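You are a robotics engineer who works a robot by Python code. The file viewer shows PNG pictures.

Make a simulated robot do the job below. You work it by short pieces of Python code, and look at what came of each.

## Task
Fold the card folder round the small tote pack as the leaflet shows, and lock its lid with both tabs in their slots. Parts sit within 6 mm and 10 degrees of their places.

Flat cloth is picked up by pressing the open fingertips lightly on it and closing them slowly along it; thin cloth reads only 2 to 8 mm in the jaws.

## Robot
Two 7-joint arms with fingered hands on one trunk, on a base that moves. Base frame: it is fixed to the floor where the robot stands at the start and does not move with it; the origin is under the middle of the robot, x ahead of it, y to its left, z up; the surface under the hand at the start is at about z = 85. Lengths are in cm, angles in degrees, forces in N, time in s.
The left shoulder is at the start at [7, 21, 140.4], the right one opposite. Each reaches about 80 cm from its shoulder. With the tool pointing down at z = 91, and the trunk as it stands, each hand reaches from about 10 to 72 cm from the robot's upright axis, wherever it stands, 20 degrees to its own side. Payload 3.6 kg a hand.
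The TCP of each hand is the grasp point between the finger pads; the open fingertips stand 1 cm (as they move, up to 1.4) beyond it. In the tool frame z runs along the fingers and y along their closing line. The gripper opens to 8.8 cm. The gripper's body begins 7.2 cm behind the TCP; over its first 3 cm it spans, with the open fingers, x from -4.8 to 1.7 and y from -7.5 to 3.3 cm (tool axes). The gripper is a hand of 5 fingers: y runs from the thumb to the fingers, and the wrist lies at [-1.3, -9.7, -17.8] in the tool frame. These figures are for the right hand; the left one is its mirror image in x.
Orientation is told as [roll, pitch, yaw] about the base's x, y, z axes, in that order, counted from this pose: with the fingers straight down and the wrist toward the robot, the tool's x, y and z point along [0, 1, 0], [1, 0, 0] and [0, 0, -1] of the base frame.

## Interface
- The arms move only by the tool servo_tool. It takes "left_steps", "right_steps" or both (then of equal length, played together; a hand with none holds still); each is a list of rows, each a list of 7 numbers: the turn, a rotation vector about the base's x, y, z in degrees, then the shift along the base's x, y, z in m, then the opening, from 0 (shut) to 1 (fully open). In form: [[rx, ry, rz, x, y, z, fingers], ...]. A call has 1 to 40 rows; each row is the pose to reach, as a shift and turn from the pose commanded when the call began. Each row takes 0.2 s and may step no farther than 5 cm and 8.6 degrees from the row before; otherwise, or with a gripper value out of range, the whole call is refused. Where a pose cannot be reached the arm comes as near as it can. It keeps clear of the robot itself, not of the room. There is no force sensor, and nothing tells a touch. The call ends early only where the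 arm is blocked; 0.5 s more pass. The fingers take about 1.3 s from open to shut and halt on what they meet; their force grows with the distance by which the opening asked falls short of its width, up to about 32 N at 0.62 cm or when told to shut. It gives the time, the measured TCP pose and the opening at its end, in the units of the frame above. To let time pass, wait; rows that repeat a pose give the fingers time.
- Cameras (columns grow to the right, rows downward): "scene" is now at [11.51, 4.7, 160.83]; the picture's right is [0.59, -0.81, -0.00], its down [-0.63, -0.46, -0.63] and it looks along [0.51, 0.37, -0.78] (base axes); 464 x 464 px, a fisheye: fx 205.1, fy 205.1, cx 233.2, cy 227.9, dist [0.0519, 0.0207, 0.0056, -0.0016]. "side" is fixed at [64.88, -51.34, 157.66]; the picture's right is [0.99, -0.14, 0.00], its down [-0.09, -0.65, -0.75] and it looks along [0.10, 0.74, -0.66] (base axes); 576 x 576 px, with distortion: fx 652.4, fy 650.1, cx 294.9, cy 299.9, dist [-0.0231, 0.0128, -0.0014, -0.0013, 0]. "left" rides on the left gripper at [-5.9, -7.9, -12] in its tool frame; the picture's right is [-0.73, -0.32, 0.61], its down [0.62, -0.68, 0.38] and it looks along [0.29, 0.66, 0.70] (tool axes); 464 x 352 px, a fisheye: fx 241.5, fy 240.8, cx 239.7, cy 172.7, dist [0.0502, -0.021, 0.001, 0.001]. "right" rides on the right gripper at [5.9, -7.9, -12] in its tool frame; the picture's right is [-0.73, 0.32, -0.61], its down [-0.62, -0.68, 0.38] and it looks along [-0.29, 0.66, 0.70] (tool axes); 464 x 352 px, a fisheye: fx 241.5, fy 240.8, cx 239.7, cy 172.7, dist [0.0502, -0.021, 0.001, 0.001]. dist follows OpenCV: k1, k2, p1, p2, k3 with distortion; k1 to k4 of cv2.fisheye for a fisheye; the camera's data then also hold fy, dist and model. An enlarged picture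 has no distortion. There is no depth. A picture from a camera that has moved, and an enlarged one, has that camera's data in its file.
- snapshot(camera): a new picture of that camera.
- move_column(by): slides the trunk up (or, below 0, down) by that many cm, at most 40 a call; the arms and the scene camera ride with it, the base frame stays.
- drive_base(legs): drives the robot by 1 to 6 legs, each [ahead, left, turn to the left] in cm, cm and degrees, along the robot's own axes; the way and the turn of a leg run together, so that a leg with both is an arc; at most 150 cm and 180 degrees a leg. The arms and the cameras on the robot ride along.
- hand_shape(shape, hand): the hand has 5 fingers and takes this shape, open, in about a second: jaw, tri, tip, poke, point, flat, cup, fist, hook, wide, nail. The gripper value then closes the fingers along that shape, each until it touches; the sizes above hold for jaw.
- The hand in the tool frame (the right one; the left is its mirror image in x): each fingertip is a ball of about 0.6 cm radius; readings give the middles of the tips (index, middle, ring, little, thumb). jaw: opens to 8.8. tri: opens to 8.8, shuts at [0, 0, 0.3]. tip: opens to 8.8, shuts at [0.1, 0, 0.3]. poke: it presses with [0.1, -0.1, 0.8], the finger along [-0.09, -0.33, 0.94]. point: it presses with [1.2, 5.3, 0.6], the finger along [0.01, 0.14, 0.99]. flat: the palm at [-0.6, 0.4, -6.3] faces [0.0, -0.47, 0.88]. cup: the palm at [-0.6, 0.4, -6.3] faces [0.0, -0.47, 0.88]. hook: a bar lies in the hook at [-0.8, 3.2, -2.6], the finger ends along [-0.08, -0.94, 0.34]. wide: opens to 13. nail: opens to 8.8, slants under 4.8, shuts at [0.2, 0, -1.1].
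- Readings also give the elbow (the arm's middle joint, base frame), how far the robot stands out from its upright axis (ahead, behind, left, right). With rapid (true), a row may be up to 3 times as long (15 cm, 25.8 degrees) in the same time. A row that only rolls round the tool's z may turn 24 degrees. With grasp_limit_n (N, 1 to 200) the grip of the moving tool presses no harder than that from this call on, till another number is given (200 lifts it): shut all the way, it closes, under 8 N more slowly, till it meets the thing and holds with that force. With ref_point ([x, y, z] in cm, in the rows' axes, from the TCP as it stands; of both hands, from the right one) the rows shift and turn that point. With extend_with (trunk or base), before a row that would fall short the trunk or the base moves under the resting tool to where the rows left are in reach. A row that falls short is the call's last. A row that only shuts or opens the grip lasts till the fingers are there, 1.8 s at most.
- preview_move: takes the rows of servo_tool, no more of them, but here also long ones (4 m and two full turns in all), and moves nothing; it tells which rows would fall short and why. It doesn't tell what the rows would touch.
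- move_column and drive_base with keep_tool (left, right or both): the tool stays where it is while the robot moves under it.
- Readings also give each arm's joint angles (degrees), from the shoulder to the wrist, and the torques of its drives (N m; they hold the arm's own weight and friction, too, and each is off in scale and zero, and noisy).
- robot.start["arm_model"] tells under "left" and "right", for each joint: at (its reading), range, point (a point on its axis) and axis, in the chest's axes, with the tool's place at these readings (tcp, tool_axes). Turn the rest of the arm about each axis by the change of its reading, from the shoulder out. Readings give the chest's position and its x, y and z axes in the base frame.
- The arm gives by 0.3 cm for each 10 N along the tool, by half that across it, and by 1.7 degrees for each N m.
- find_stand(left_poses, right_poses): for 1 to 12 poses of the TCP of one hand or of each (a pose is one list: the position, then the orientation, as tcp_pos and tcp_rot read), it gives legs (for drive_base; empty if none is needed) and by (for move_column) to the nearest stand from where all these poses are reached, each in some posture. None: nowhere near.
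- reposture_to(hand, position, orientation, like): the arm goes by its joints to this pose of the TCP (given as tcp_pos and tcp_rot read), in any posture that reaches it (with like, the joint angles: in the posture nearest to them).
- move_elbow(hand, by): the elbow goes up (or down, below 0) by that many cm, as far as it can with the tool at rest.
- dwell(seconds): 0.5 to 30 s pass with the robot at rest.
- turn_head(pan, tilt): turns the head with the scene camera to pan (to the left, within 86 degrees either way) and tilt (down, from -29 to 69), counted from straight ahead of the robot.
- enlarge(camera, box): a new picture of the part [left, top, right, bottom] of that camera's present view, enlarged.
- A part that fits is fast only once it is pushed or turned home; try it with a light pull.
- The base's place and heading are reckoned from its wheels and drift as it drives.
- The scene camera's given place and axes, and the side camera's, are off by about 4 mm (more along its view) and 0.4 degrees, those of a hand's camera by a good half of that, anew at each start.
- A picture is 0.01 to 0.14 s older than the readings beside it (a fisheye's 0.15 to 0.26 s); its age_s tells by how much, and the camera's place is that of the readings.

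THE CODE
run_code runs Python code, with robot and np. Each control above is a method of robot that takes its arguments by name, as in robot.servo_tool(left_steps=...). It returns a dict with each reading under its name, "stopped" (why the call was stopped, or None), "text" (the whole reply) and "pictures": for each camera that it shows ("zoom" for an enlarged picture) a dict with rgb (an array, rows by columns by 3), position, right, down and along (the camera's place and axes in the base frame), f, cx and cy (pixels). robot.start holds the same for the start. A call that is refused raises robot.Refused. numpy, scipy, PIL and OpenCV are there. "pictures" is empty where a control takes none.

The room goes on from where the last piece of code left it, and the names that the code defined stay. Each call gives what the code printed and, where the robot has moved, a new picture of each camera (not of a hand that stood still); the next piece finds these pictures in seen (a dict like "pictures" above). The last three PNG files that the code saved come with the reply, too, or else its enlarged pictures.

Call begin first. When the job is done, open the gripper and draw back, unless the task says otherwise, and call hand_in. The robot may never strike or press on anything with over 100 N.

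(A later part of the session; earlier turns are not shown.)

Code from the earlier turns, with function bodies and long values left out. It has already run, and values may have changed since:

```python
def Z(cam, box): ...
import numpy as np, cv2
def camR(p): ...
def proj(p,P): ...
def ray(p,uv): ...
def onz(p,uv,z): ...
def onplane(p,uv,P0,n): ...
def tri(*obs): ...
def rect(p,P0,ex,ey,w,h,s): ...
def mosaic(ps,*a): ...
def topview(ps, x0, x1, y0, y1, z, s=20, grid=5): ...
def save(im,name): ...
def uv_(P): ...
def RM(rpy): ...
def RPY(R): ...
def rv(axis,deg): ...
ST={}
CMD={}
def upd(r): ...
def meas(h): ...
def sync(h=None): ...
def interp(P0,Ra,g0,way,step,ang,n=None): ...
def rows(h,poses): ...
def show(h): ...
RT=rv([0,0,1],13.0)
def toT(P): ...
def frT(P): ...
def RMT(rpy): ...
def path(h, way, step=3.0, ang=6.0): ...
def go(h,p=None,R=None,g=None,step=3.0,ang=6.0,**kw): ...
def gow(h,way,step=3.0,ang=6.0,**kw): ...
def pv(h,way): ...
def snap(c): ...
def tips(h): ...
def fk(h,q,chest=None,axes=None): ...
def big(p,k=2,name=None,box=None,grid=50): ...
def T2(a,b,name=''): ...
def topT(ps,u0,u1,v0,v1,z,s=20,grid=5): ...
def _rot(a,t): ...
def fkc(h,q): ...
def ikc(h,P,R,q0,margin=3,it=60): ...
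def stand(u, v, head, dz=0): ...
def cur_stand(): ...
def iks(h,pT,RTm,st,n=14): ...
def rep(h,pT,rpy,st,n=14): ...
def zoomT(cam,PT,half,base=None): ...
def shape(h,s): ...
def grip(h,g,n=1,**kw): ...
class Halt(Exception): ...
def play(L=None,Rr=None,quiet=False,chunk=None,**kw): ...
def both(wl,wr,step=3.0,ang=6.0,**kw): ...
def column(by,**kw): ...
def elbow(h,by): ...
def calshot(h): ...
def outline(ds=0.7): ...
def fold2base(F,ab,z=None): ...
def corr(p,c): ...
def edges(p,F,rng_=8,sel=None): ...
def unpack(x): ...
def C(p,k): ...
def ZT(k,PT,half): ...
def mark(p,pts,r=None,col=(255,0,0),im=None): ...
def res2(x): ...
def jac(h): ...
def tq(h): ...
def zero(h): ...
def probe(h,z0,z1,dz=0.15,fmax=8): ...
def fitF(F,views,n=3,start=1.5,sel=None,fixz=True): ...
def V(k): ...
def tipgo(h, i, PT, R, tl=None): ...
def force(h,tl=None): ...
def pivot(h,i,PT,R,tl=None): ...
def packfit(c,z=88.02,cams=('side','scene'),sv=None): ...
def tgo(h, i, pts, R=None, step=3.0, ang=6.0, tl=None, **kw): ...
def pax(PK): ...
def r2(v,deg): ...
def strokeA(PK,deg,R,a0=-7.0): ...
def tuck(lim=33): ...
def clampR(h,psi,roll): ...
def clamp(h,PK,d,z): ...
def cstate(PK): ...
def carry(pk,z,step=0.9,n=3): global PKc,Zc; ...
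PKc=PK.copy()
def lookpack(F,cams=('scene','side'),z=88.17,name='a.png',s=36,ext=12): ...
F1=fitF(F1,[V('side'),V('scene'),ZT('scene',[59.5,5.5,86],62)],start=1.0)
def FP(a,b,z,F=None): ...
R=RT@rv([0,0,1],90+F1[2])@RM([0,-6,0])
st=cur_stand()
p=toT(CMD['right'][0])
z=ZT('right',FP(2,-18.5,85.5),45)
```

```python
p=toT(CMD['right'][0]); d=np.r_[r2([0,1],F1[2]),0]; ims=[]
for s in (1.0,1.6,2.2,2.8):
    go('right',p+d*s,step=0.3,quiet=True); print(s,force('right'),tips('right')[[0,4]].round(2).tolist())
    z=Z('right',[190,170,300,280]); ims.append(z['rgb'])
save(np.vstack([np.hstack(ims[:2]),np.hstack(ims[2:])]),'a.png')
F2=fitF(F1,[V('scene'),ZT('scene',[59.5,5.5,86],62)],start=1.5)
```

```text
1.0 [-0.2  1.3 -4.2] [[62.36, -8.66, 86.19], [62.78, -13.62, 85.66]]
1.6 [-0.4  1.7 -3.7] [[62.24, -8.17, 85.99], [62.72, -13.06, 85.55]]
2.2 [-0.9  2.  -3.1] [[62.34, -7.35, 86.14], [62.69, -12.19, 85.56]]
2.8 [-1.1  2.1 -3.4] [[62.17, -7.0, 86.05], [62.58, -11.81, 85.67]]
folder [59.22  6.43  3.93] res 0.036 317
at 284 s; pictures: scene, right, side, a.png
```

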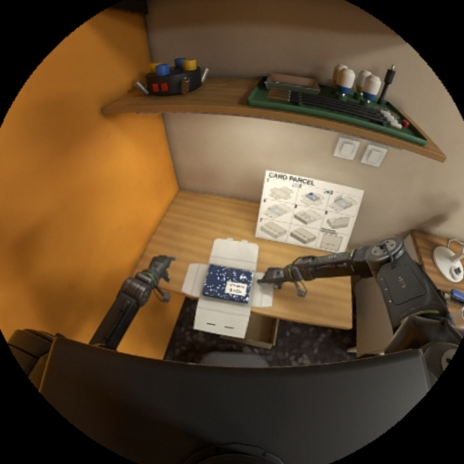

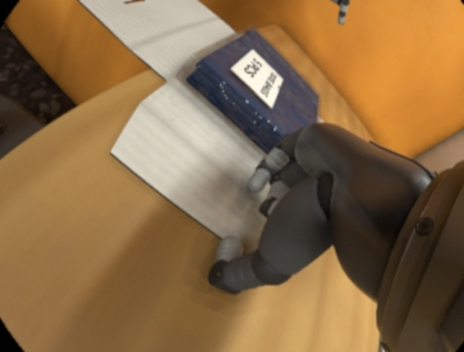

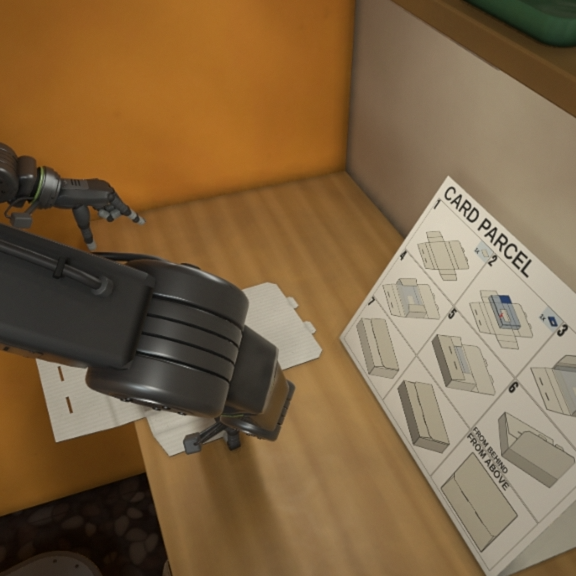

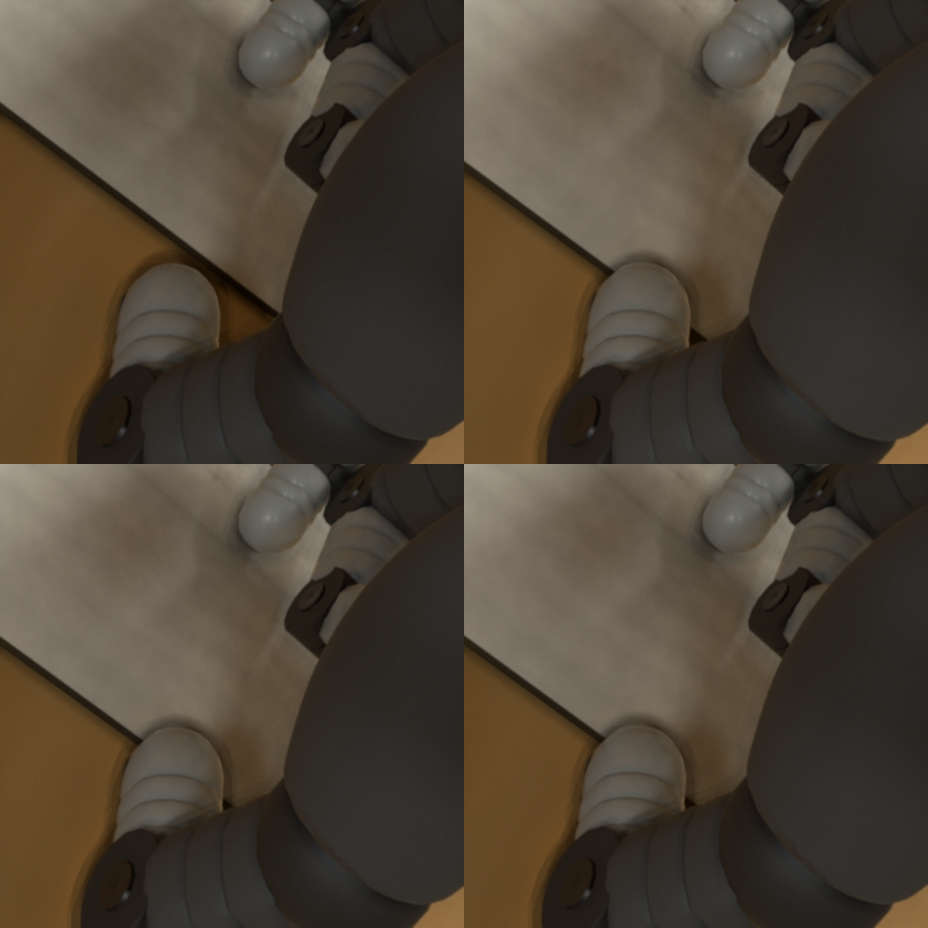

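```python
F1=F2.copy()
R=RT@rv([0,0,1],F1[2])@RM([0,-0.7,0]); mid=(np.array(ST['left_fingertips'][0])+ST['left_fingertips'][4])/2
tgo('left',0,[FP(0.5,15,91),FP(0.5,15,86.6)],R,tl=mid)
p=toT(CMD['left'][0]); probe('left',p[2]-0.3,p[2]-1.6,dz=0.15,fmax=10)
p=toT(CMD['right'][0]); ims=[]
for s,dz in ((0.45,0.05),(0.5,0.35),(0.55,0.7),(0.6,1.1)):
    go('right',p+d*s+[0,0,dz],step=0.15,quiet=True); print(s,force('right'),tips('right')[[0,4]].round(2).tolist())
    z=Z('right',[170,150,300,280]); ims.append(z['rgb'])
save(np.vstack([np.hstack(ims[:2]),np.hstack(ims[2:])]),'a.png')
F2=fitF(F1,[V('scene'),ZT('scene',[59.5,5.5,86],62)],start=1.5)
```

```text
left T [59.09 21.49 86.92] err [0.12 0.05 0.02] 0.2deg gap 7.92 elbowT [ 20.4  23.6 110.7] q [-1.8, 15.9, -17.2, 90.1, 7.4, -46.4, 12.1]
86.45 meas 86.63 tips z [86.24 90.53 91.21 91.82 86.41] F [ 0.3 -0.1 -0.2]
86.30 meas 86.40 tips z [86.01 90.3  90.98 91.59 86.18] F [ 0.  -0.1  0.3]
86.15 meas 86.22 tips z [85.83 90.12 90.8  91.41 86.  ] F [-1.1 -0.   1. ]
86.00 meas 86.10 tips z [85.71 90.   90.68 91.29 85.88] F [-0.1 -0.  -0.2]
85.85 meas 85.96 tips z [85.69 89.86 90.54 91.15 85.66] F [-1.5 -0.4 -0.8]
85.70 meas 85.82 tips z [85.55 89.73 90.4  91.01 85.54] F [-2.  -0.5 -2.9]
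85.55 meas 85.80 tips z [85.51 89.71 90.38 90.99 85.8 ] F [-1.2 -0.6 -5.2]
85.40 meas 85.79 tips z [85.5  89.7  90.37 90.98 85.8 ] F [ 0.7 -0.9 -9.4]
0.45 [-2.1  4.4 -4.6] [[62.2, -6.62, 86.3], [62.55, -11.65, 85.79]]
0.5 [-2.2  3.9  2.6] [[62.05, -6.69, 86.28], [62.24, -11.77, 85.73]]
0.55 [-2.2  7.6  2.2] [[62.0, -6.65, 86.5], [62.12, -11.54, 85.89]]
0.6 [-1.6  9.2  0.3] [[62.33, -6.64, 87.24], [62.58, -11.32, 86.83]]
folder [59.15  6.84  3.98] res 0.060 277
at 296 s; pictures: scene, right, left, side, a.png
```

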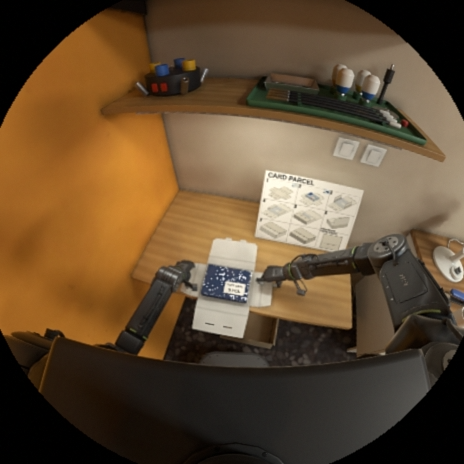

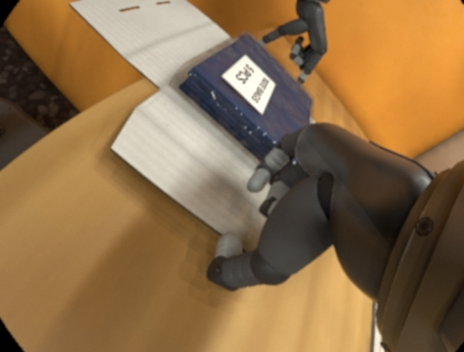

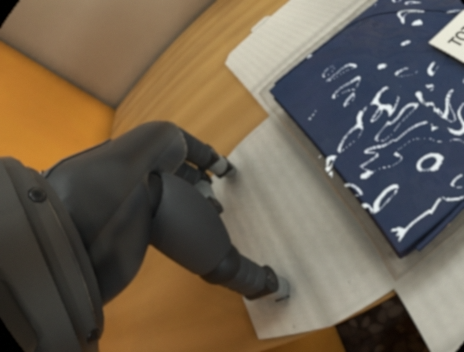

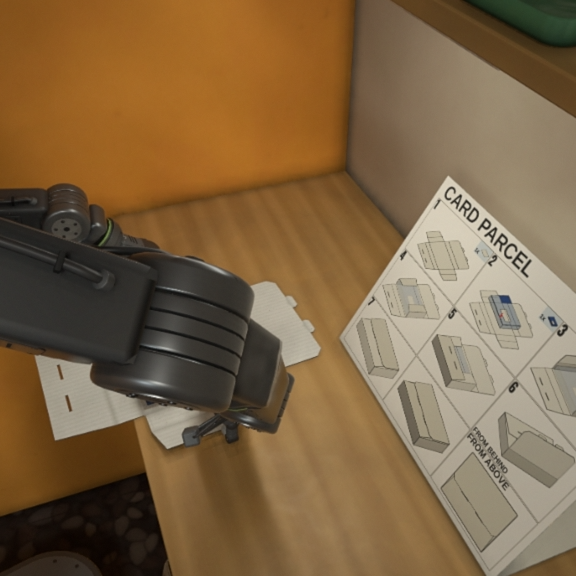

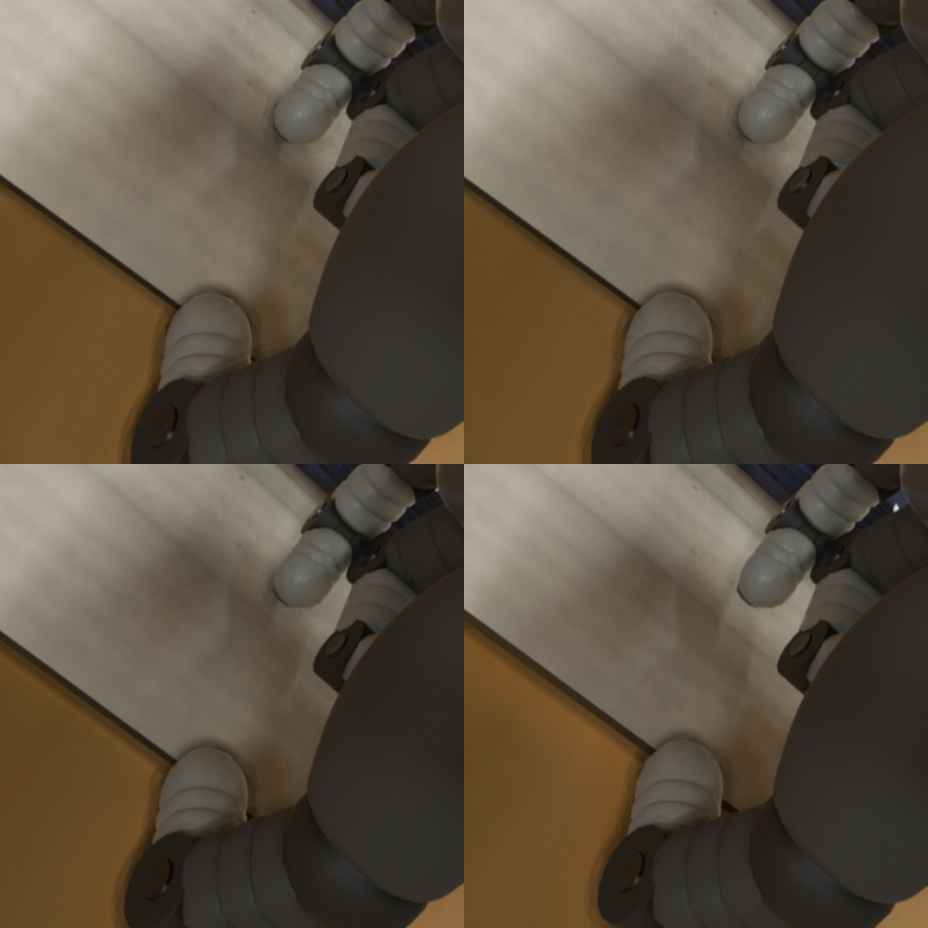

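```python
F1=F2.copy()
def toF(P,F=None):
    F=F1 if F is None else F; P=np.array(P,float); return np.r_[r2(P[:2]-F[:2],-F[2]),P[2]]
P,Rc=CMD['right']; th_=np.array(ST['right_fingertips'][4])
nail=toF(toT(P+Rc@th_))+[0,0.0,-0.55]; print(nail)
rel=np.array([-(nail[1]+9.9),nail[2]-85.15]); rad=np.linalg.norm(rel); a0=np.degrees(np.arctan2(rel[1],rel[0])); print(rad,a0)
p0=toT(P); ims=[]
def arcp(a,r): return FP(nail[0],-9.9-r*np.cos(np.radians(a)),85.15+r*np.sin(np.radians(a)))
off=p0-arcp(a0,rad); prev=a0
for a in (18,28,38,48):
    gow('right',[(arcp(x_,rad)+off,None,None) for x_ in np.linspace(prev,a,4)[1:]],quiet=True); prev=a
    print(a,force('right'),toF(tips('right')[4]).round(2))
    ims.append(snap('right')['rgb'])
save(np.vstack([np.hstack(ims[:2]),np.hstack(ims[2:])]),'a.png')
z=ZT('scene',FP(0,-12,87),35); save(z['rgb'],'b.png')
```

```text
[  2.08875173 -17.82788796  86.08455445]
7.982781444190612 6.723107852723764
18 [-2.1  6.2  0.2] [  2.15 -18.    88.2 ]
28 [-1.7  2.   1.2] [  2.22 -17.18  89.49]
38 [0.1 2.5 0.6] [  2.09 -16.29  90.76]
48 [0.2 1.3 1.4] [  2.1  -15.57  91.72]
at 301 s; pictures: scene, right, side, a.png, b.png
```

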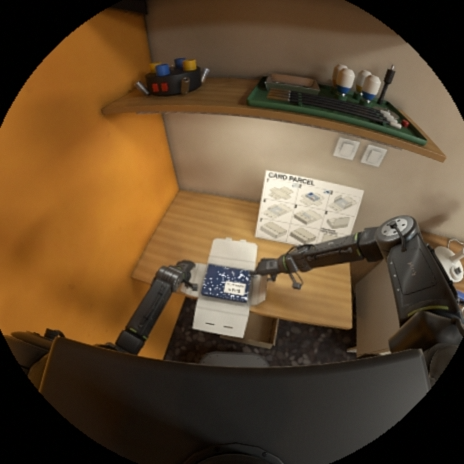

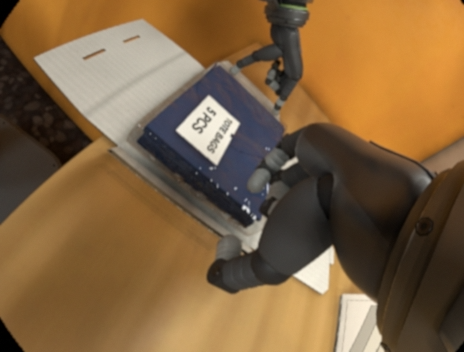

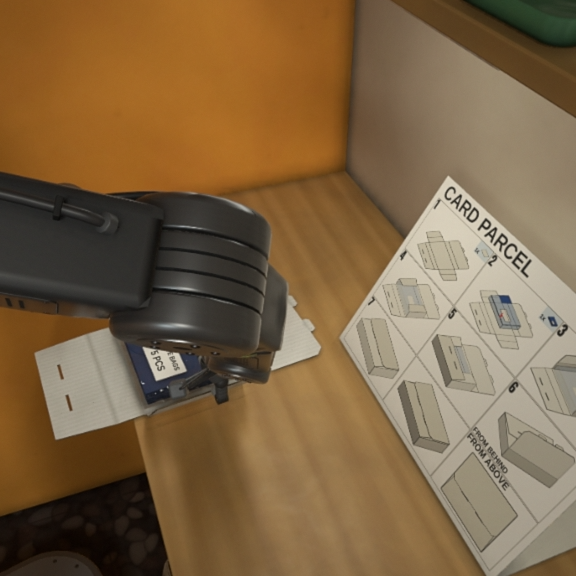

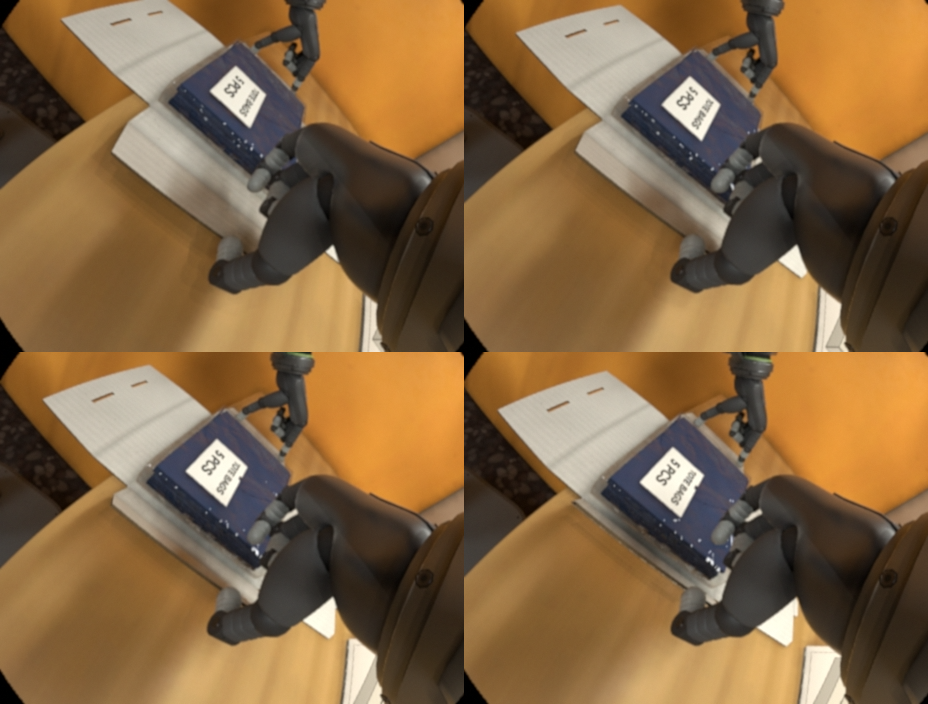

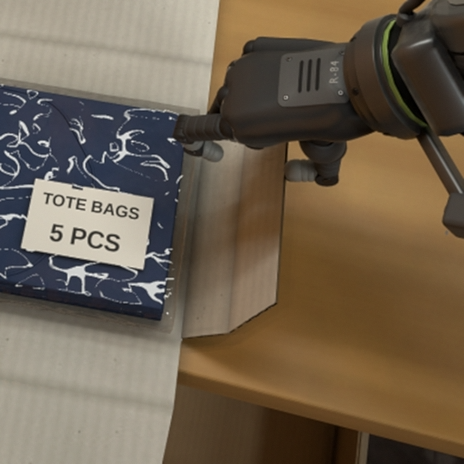

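```python
lib6=r'''
ZB=85.13
def toF(P,F=None):
    F=F1 if F is None else F; P=np.array(P,float); return np.r_[r2(P[:2]-F[:2],-F[2]),P[2]]
def fdir(a,b): return np.r_[r2([a,b],F1[2]),0]
def pick(p,uv,a=None,b=None,z=None):
    # where a pixel's ray meets the plane a=const / b=const / z=const of the folder frame
    if a is not None: P=onplane(p,uv,frT(FP(a,0,85)),frT(fdir(1,0)))
    elif b is not None: P=onplane(p,uv,frT(FP(0,b,85)),frT(fdir(0,1)))
    else: P=onz(p,uv,z)
    return toF(toT(P)).round(2)
def chain(o,Ls,angs):
    pts=[np.array([o,ZB])]; t=0
    for L,a in zip(Ls,angs):
        t+=a; pts.append(pts[-1]+L*np.array([np.cos(np.radians(t)),np.sin(np.radians(t))]))
    return pts
def model(A):
    polys=[]
    for s,k in((1,'L'),(-1,'R')):
        c=chain(9.9,[3.62,4.18],A[k]); w=[7.2,7.2,6.2]
        for i in range(2): polys.append([(-w[i],s*c[i][0],c[i][1]),(-w[i+1],s*c[i+1][0],c[i+1][1]),(w[i+1],s*c[i+1][0],c[i+1][1]),(w[i],s*c[i][0],c[i][1])])
    c=chain(7.37,[3.9,5.05,0.4,2.7],[*A['F'],0,0])
    q=lambda i,b:(-c[i][0],b,c[i][1])
    polys+=[[q(0,9.9),q(1,9.9),q(1,-9.9),q(0,-9.9)],[q(1,9.9),q(4,9.13),q(4,-9.13),q(1,-9.9)]]
    for s in(1,-1): polys.append([q(2,s*1.66),q(3,s*1.66),q(3,s*4.96),q(2,s*4.96)])
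    c=chain(7.37,[4.05,8.3,1.2,0.55,0.52],[*A['B'][:2],0,A['B'][2],0])
    q=lambda i,b:(c[i][0],b,c[i][1])
    polys+=[[q(0,9.9),q(1,9.9),q(1,-9.9),q(0,-9.9)],[q(1,9.9),q(2,9.9),q(3,8.7),q(3,-8.7),q(2,-9.9),q(1,-9.9)]]
    for s in(1,-1): polys.append([q(3,s*1.81),q(4,s*1.81),q(5,s*2.2),q(5,s*4.4),q(4,s*4.81),q(3,s*4.81)])
    return polys
def overlay(p,A,k=2,grid=50,col=(255,0,0)):
    im=big(p,k,grid=grid)
    for poly in model(A):
        uv=(proj(p,frT(np.array([FP(*q) for q in poly])))+.5)*k-.5
        if np.abs(uv).max()<1e4: cv2.polylines(im,[(uv*16).astype(np.int32)],True,col,1,cv2.LINE_AA,4)
    return im
def sideang(c1,c2,s):
    a1=np.degrees(np.arctan2(c1[2]-ZB,s*c1[1]-9.9)); a2=np.degrees(np.arctan2(c2[2]-c1[2],s*(c2[1]-c1[1])))%360
    return round(a1,1),round(a2-a1,1),round(np.hypot(c1[2]-ZB,s*c1[1]-9.9),2),round(np.hypot(c2[2]-c1[2],c2[1]-c1[1]),2)
'''
open('lib6.py','w').write(lib6); exec(lib6)
F1=fitF(F1,[V('scene'),ZT('scene',[59.5,5.5,86],62)],start=1.0)
print(pick(z,(183,336),a=-7.2)); c1=pick(z,(229,333),a=-7.2); c2=pick(z,(277,302),a=-6.2); print(c1,c2,sideang(c1,c2,-1))
ANG={'L':[0,0],'R':list(sideang(c1,c2,-1)[:2]),'F':[0,0],'B':[0,0,0]}
save(overlay(z,ANG),'a.png')
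```

```text
folder [59.23  6.85  4.14] res 0.034 246
[ -7.2  -10.08  85.51]
[ -7.2  -12.66  87.56] [ -6.2  -14.93  91.27] (np.float64(41.4), np.float64(17.2), np.float64(3.68), np.float64(4.35))
at 301 s; pictures: a.png
```

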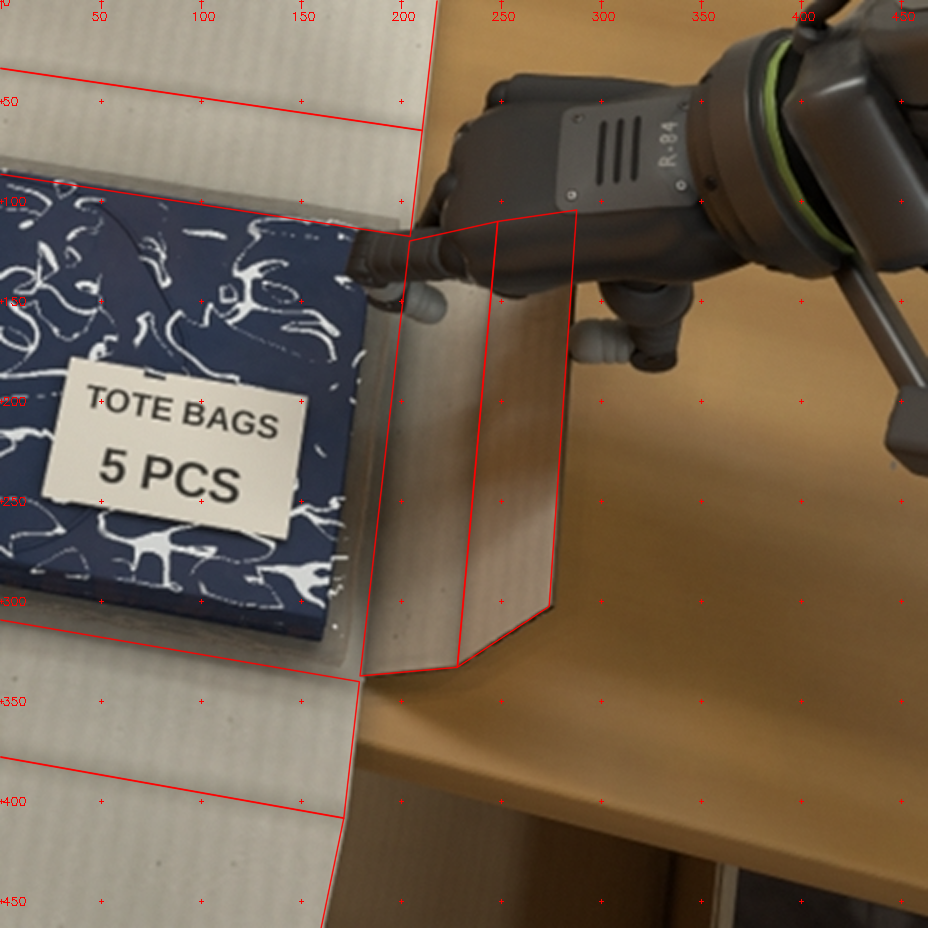

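```python
Rn=CMD['right'][1]
tgo('right',4,[FP(2.1,-14.3,91.3),FP(2.1,-12.5,91.0),FP(2.1,-10.3,90.6)],step=0.5); print(force('right'),toF(tips('right')[4]).round(2))
z=ZT('scene',FP(-3,-10,88),30); save(big(z,2),'a.png')
F1=fitF(F1,[V('scene'),ZT('scene',[59.5,5.5,86],62)],start=1.0)
```

```text
right T [61.85 -0.76 89.86] err [-0.26 -0.05  0.23] 0.2deg gap 3.7 elbowT [ 57.1 -28.9 130. ] q [72.6, 21.4, -134.1, 76.1, 9.7, 11.8, 59.1]
[ 1.   2.7 -1.7] [  1.85 -10.33  90.83]
folder [59.22  6.86  4.14] res 0.039 228
at 303 s; pictures: scene, right, side, a.png
```

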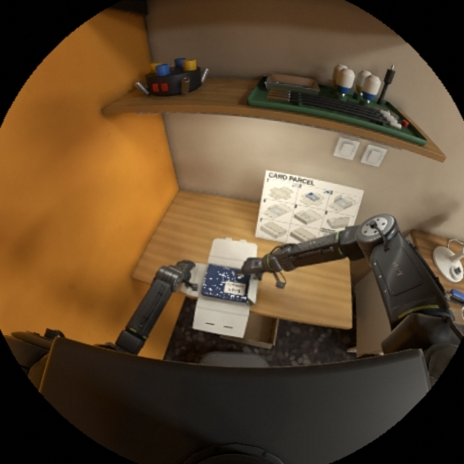

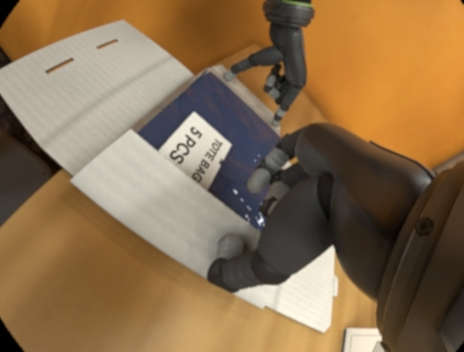

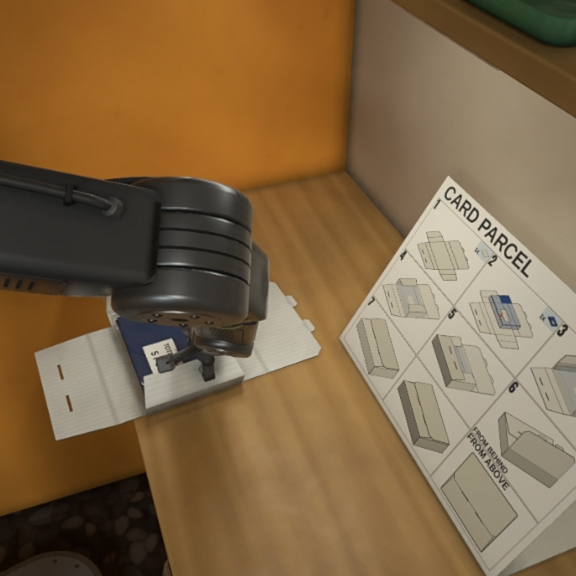

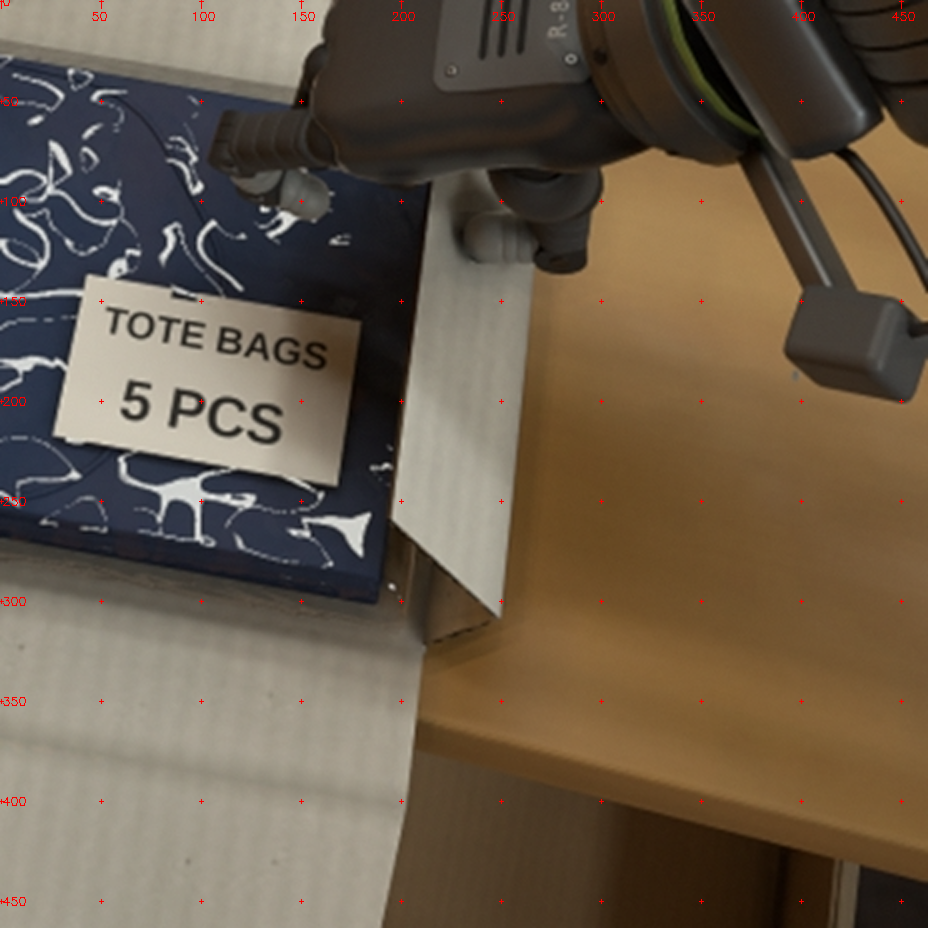

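```python
c1=pick(z,(250,308),a=-7.2); c2=pick(z,(196,259),a=-6.2); print(c1,c2,sideang(c1,c2,-1))
tgo('right',4,[FP(2.1,-12.5,91.2),FP(2.1,-17,92),FP(2.1,-21,93)],step=0.8)
z=ZT('scene',FP(-3,-11,88),30); save(big(z,2),'a.png')
```

```text
[ -7.2  -11.7   88.41] [-6.2  -8.7  91.29] (np.float64(61.2), np.float64(74.9), np.float64(3.74), np.float64(4.16))
right T [ 62.75 -11.62  92.22] err [-0.12 -0.25  0.19] 0.1deg gap 3.77 elbowT [ 56.4 -36.9 132.9] q [77.7, 37.6, -137.2, 84.9, 5.9, 17.8, 54.5]
at 307 s; pictures: scene, right, side, a.png
```

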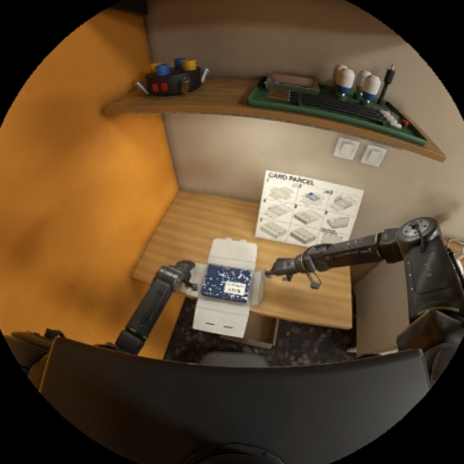

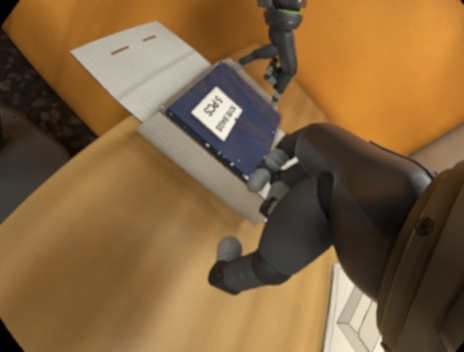

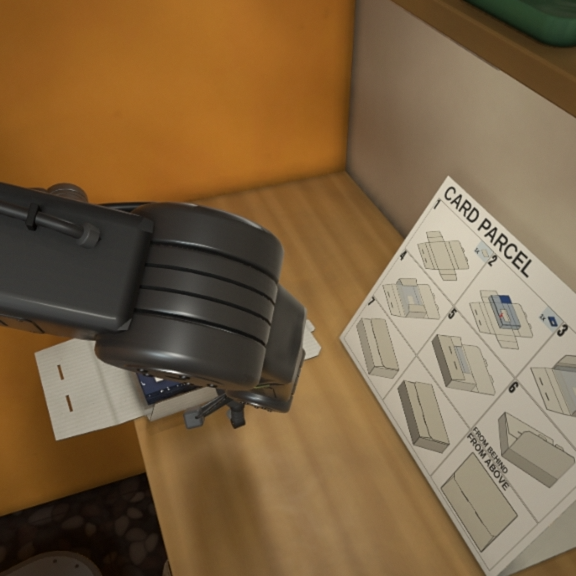

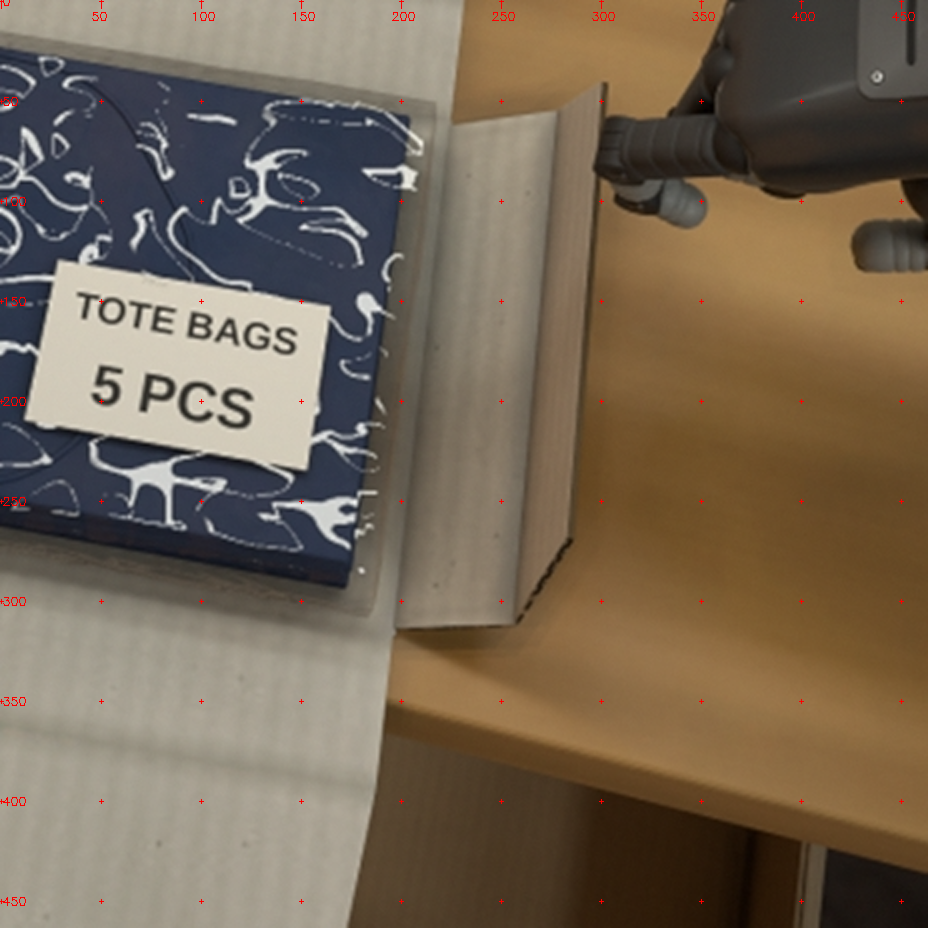

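```python
c1=pick(z,(258,312),a=-7.2); c2=pick(z,(285,269),a=-6.2); print(c1,c2,sideang(c1,c2,-1))
tgo('right',4,[FP(2.1,-25,95)])
```

```text
[ -7.2  -13.02  87.13] [ -6.2  -13.86  91.23] (np.float64(32.7), np.float64(45.8), np.float64(3.71), np.float64(4.19))
right T [ 62.96 -15.45  94.2 ] err [-0.04 -0.24  0.04] 0.1deg gap 3.77 elbowT [ 54.8 -40.3 135.1] q [81.8, 44.4, -138.7, 88.9, -0.4, 20.5, 57.8]
at 308 s; pictures: scene, right, side
```

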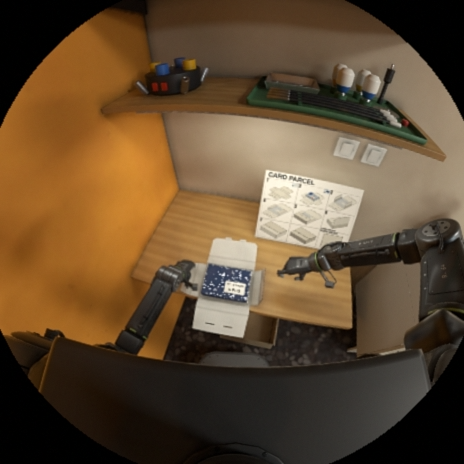

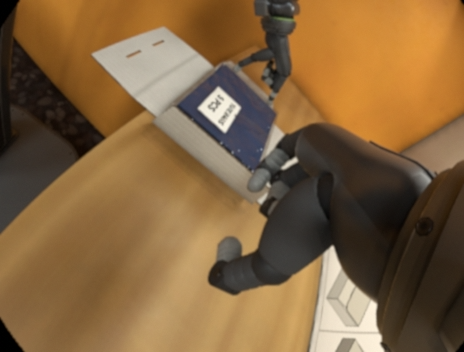

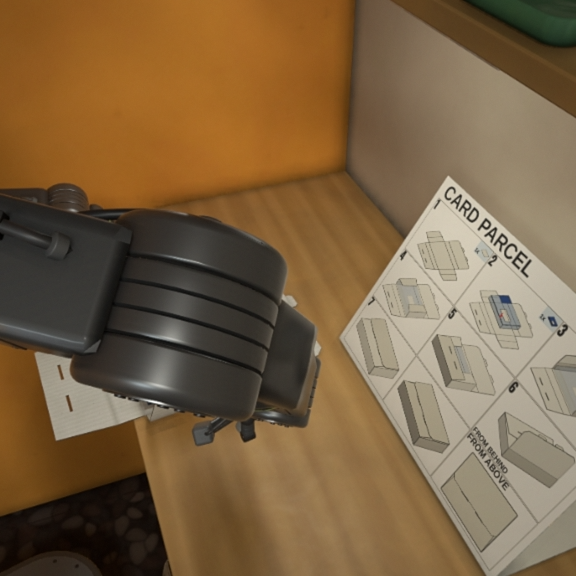

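```python
tgo('right',4,[(FP(0,-22,96),RT@rv([0,0,1],45)@RM([10,0,0]))],quiet=True)
shape('right','tip'); grip('right',0.85)
CL={'right':clampR('right',0,28)}
def wallpt(s_,th,s=3.0,r=0.68):
    t=np.radians(th); return s_*(9.9+s*np.cos(t)+r*np.sin(t)), ZB+s*np.sin(t)-r*np.cos(t)
def sgo(h,pts,a=0.0,**kw):
    R=rv([0,0,1],F1[2])@CL[h][0]
    return tgo(h,0,[FP(a,b,z) for b,z in pts],R,tl=CL[h][1],**kw)
sgo('right',[(-17,92),(-15.5,86.3)]); zero('right')
sgo('right',[(-14,86.1)]+[wallpt(-1,t) for t in (35,45,55,65,75,85,95)],step=0.5); print(force('right'),toF(tips('right')[0]).round(2),toF(tips('right')[4]).round(2))
z=ZT('scene',FP(-3,-9,88),30); save(overlay(z,{**ANG,'R':[95,46]}),'a.png')
```

```text
right T [60.26 -9.   86.57] err [-0.12 -0.3   0.05] 0.0deg gap 7.37 elbowT [ 43.5 -41.5 119.2] q [27.8, 43.3, -85.6, 93.4, -20.0, -34.1, 124.0]
right T [59.81 -3.67 88.52] err [-0.2  -0.14  0.12] 0.3deg gap 7.16 elbowT [ 44.8 -38.7 118.2] q [30.9, 37.6, -87.0, 95.7, -14.3, -41.8, 119.4]
[ 1.1  4.7 -1.6] [  3.17 -10.38  88.16] [ -3.41 -10.53  88.08]
at 318 s; pictures: scene, right, side, a.png
```

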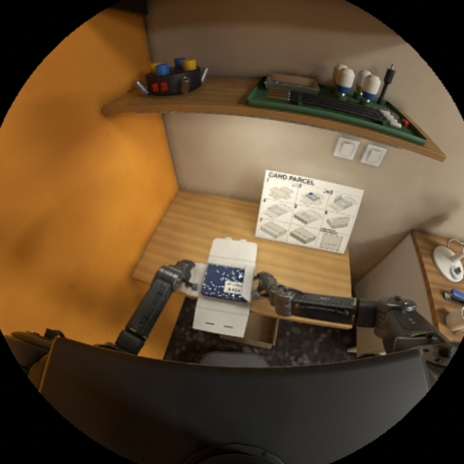

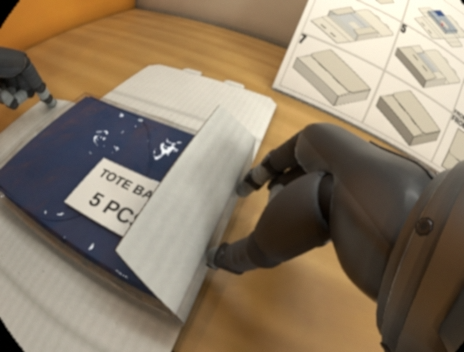

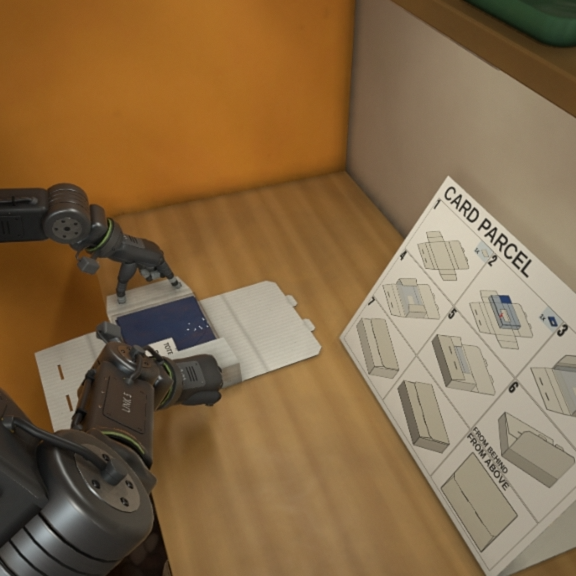

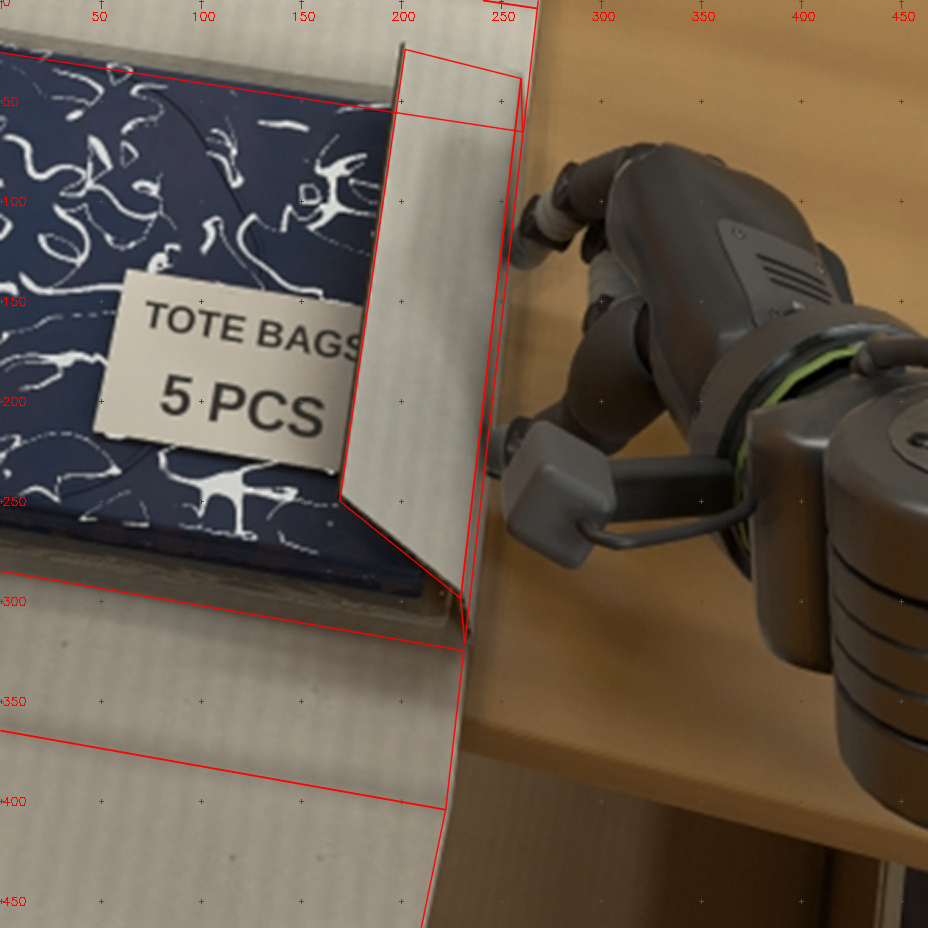

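```python
sgo('right',[wallpt(-1,97,s=2.6),wallpt(-1,104,s=2.6),wallpt(-1,112,s=2.6)],step=0.25); print(force('right'),toF(tips('right')[0]).round(2),toF(tips('right')[4]).round(2))
z1=ZT('scene',FP(-3,-9,88),30); i1=overlay(z1,{**ANG,'R':[110,46]})
sgo('right',[wallpt(-1,95,s=2.8),wallpt(-1,70,s=2.8),(-14.5,88),(-19,91)],step=0.6)
F1=fitF(F1,[V('scene'),ZT('scene',[59.5,5.5,86],62)],start=1.0)
z=ZT('scene',FP(-3,-9,88),30); i2=overlay(z,{**ANG,'R':[80,46]}); save(np.hstack([i1,i2]),'a.png')
```

```text
right T [60.01 -2.86 88.14] err [ 0.06 -0.09  0.13] 0.4deg gap 7.3 elbowT [ 45.4 -38.  117.9] q [30.7, 35.9, -86.8, 94.1, -14.4, -41.8, 119.1]
[ 1.4  6.2 -3.5] [ 3.96 -9.56 87.88] [-4.   -9.91 87.64]
right T [ 60.73 -12.27  91.24] err [ 0.09 -0.08  0.02] 0.3deg gap 7.47 elbowT [ 44.  -45.5 122.5] q [30.9, 53.1, -86.3, 104.8, -14.6, -35.3, 121.1]
folder [59.24  6.82  4.21] res 0.031 232
at 325 s; pictures: scene, right, side, a.png
```

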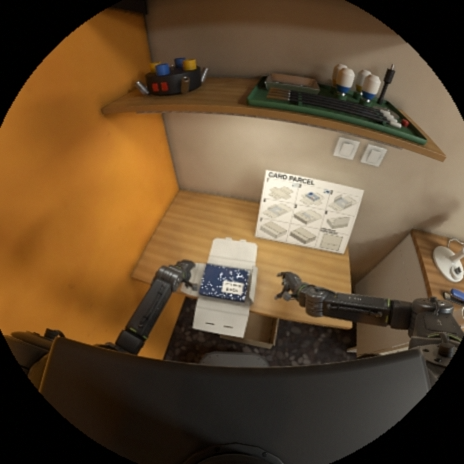

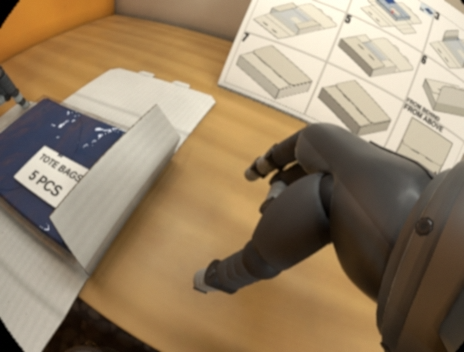

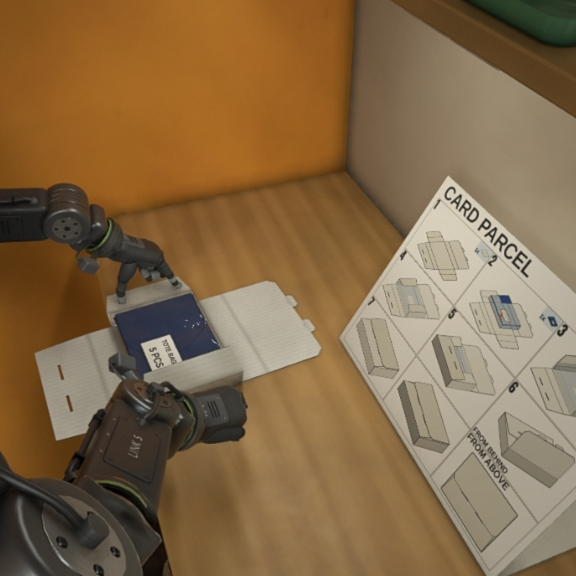

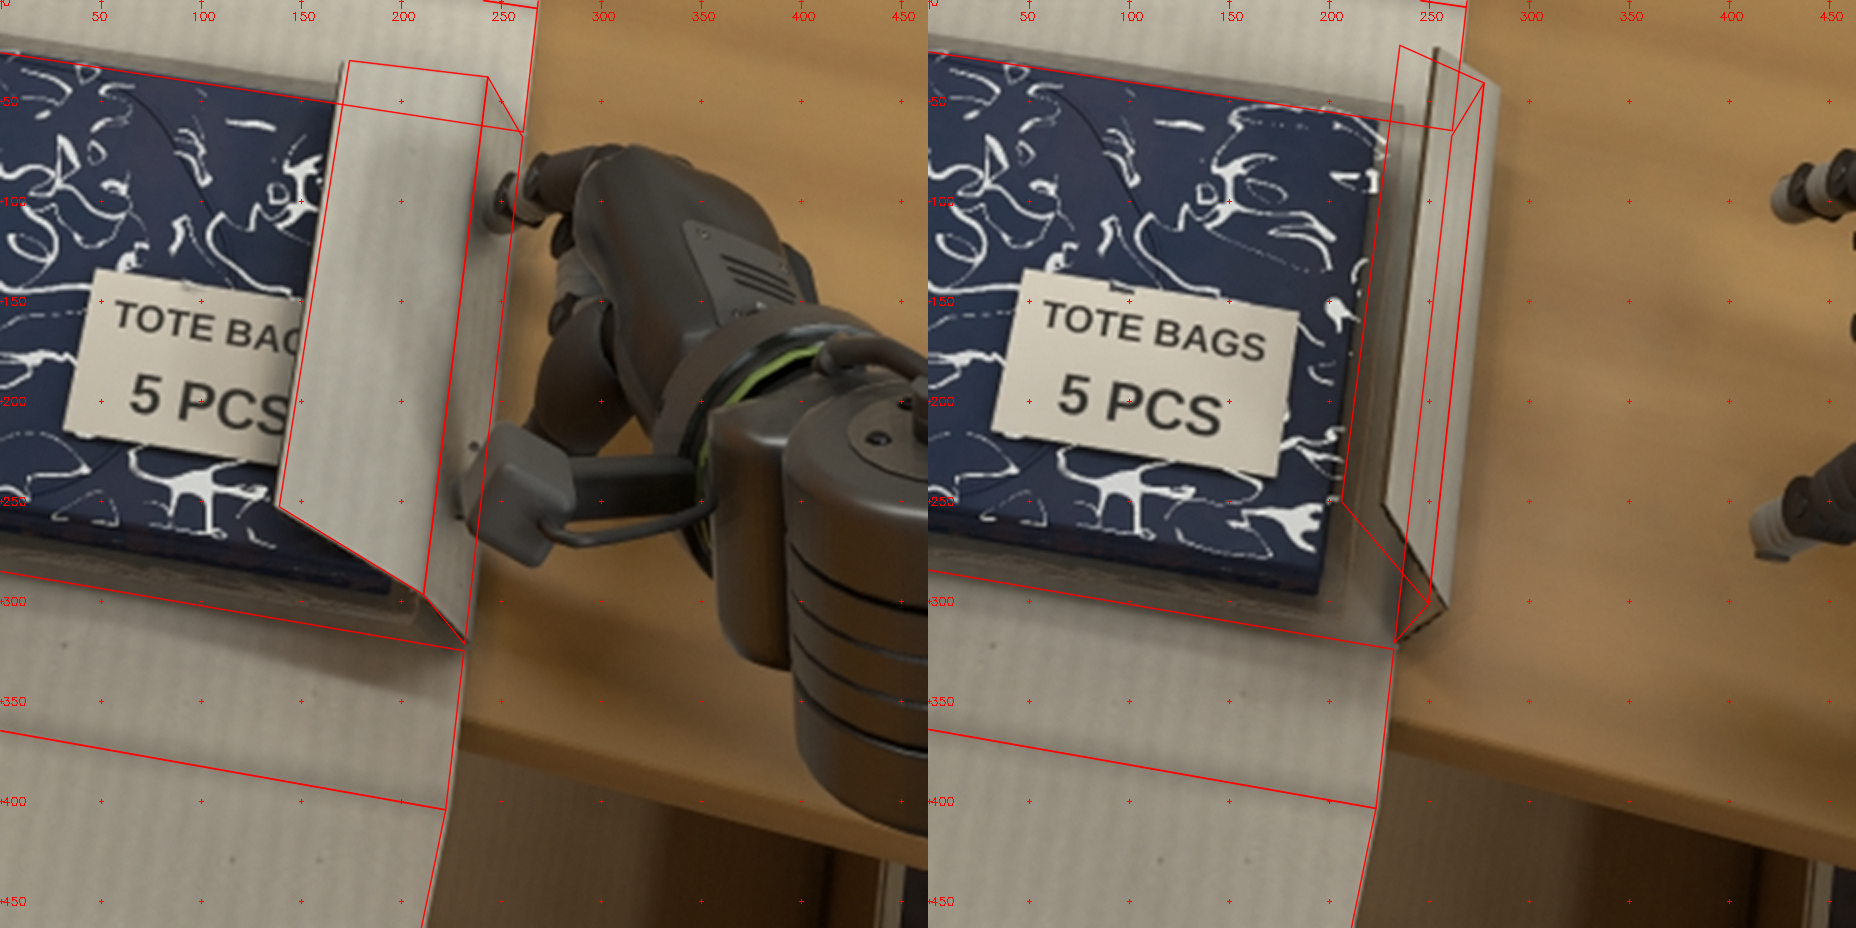

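```python
c1=pick(z,(259,304),a=-7.2); c2=pick(z,(228,252),a=-6.2); print(sideang(c1,c2,-1)); ANG['R']=list(sideang(c1,c2,-1)[:2])
def packrel(F=None,k='side',z=88.17,sv=None):
    F=F1 if F is None else F
    zz=ZT(k,FP(-2,-3.5,88),48 if k=='side' else 24); s=40
    o=FP(-2.1,-3.53,z); a=fdir(1,0); b=fdir(0,1)
    im,_=rect(zz,frT(o+4.5*a+6*b),frT(-b),frT(-a),12,9,s); im=np.ascontiguousarray(im)
    cv2.rectangle(im,(int((6-3.76)*s),int((4.5-2.27)*s)),(int((6+3.76)*s),int((4.5+2.27)*s)),(0,255,0),1)
    return im
CL['right']=clampR('right',0,0); CL['right']=(rv([0,0,1],12)@CL['right'][0],CL['right'][1])
sgo('right',[(-17,97),(1,97),(1,89.6)])
p=toT(CMD['right'][0]); probe('right',p[2]-0.6,p[2]-2.2,dz=0.15,fmax=7)
i1=packrel(k='scene')
p=toT(CMD['right'][0]); go('right',p+fdir(0,-1.0),step=0.2); print(force('right'))
i2=packrel(k='scene'); save(np.hstack([i1,i2]),'a.png')
```

```text
(np.float64(72.0), np.float64(44.4), np.float64(3.56), np.float64(4.24))
right T [59.25  7.9  89.97] err [ 0.04 -0.    0.08] 0.1deg gap 7.47 elbowT [ 49.9 -23.6 118.2] q [44.4, 10.5, -97.2, 83.1, 4.7, -68.9, 91.7]
89.14 meas 89.24 tips z [88.94 93.27 93.93 94.46 88.95] F [-0.4  0.   0.1]
88.99 meas 89.07 tips z [88.77 93.1  93.76 94.29 88.78] F [-0.7 -0.5  1.1]
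88.84 meas 89.05 tips z [88.75 93.08 93.74 94.27 88.76] F [-0.5 -0.1  0.3]
88.69 meas 88.91 tips z [88.61 92.94 93.6  94.13 88.61] F [-0.5 -0.3 -0.3]
88.54 meas 88.92 tips z [88.6  92.95 93.61 94.14 88.6 ] F [-1.  -0.  -6.3]
88.39 meas 88.87 tips z [88.52 92.9  93.57 94.09 88.49] F [-2.  -1.7 -6.6]
88.24 meas 89.10 tips z [88.65 93.8  94.33 94.75 88.67] F [  2.6   1.1 -17.5]
right T [59.1   7.01 88.71] err [-0.18  0.11  0.47] 0.4deg gap 7.87 elbowT [ 49.9 -24.1 117.8] q [43.9, 11.2, -98.1, 81.9, 4.4, -66.9, 92.7]
[-0.1 -3.3 -7.5]
at 336 s; pictures: scene, right, side, a.png
```

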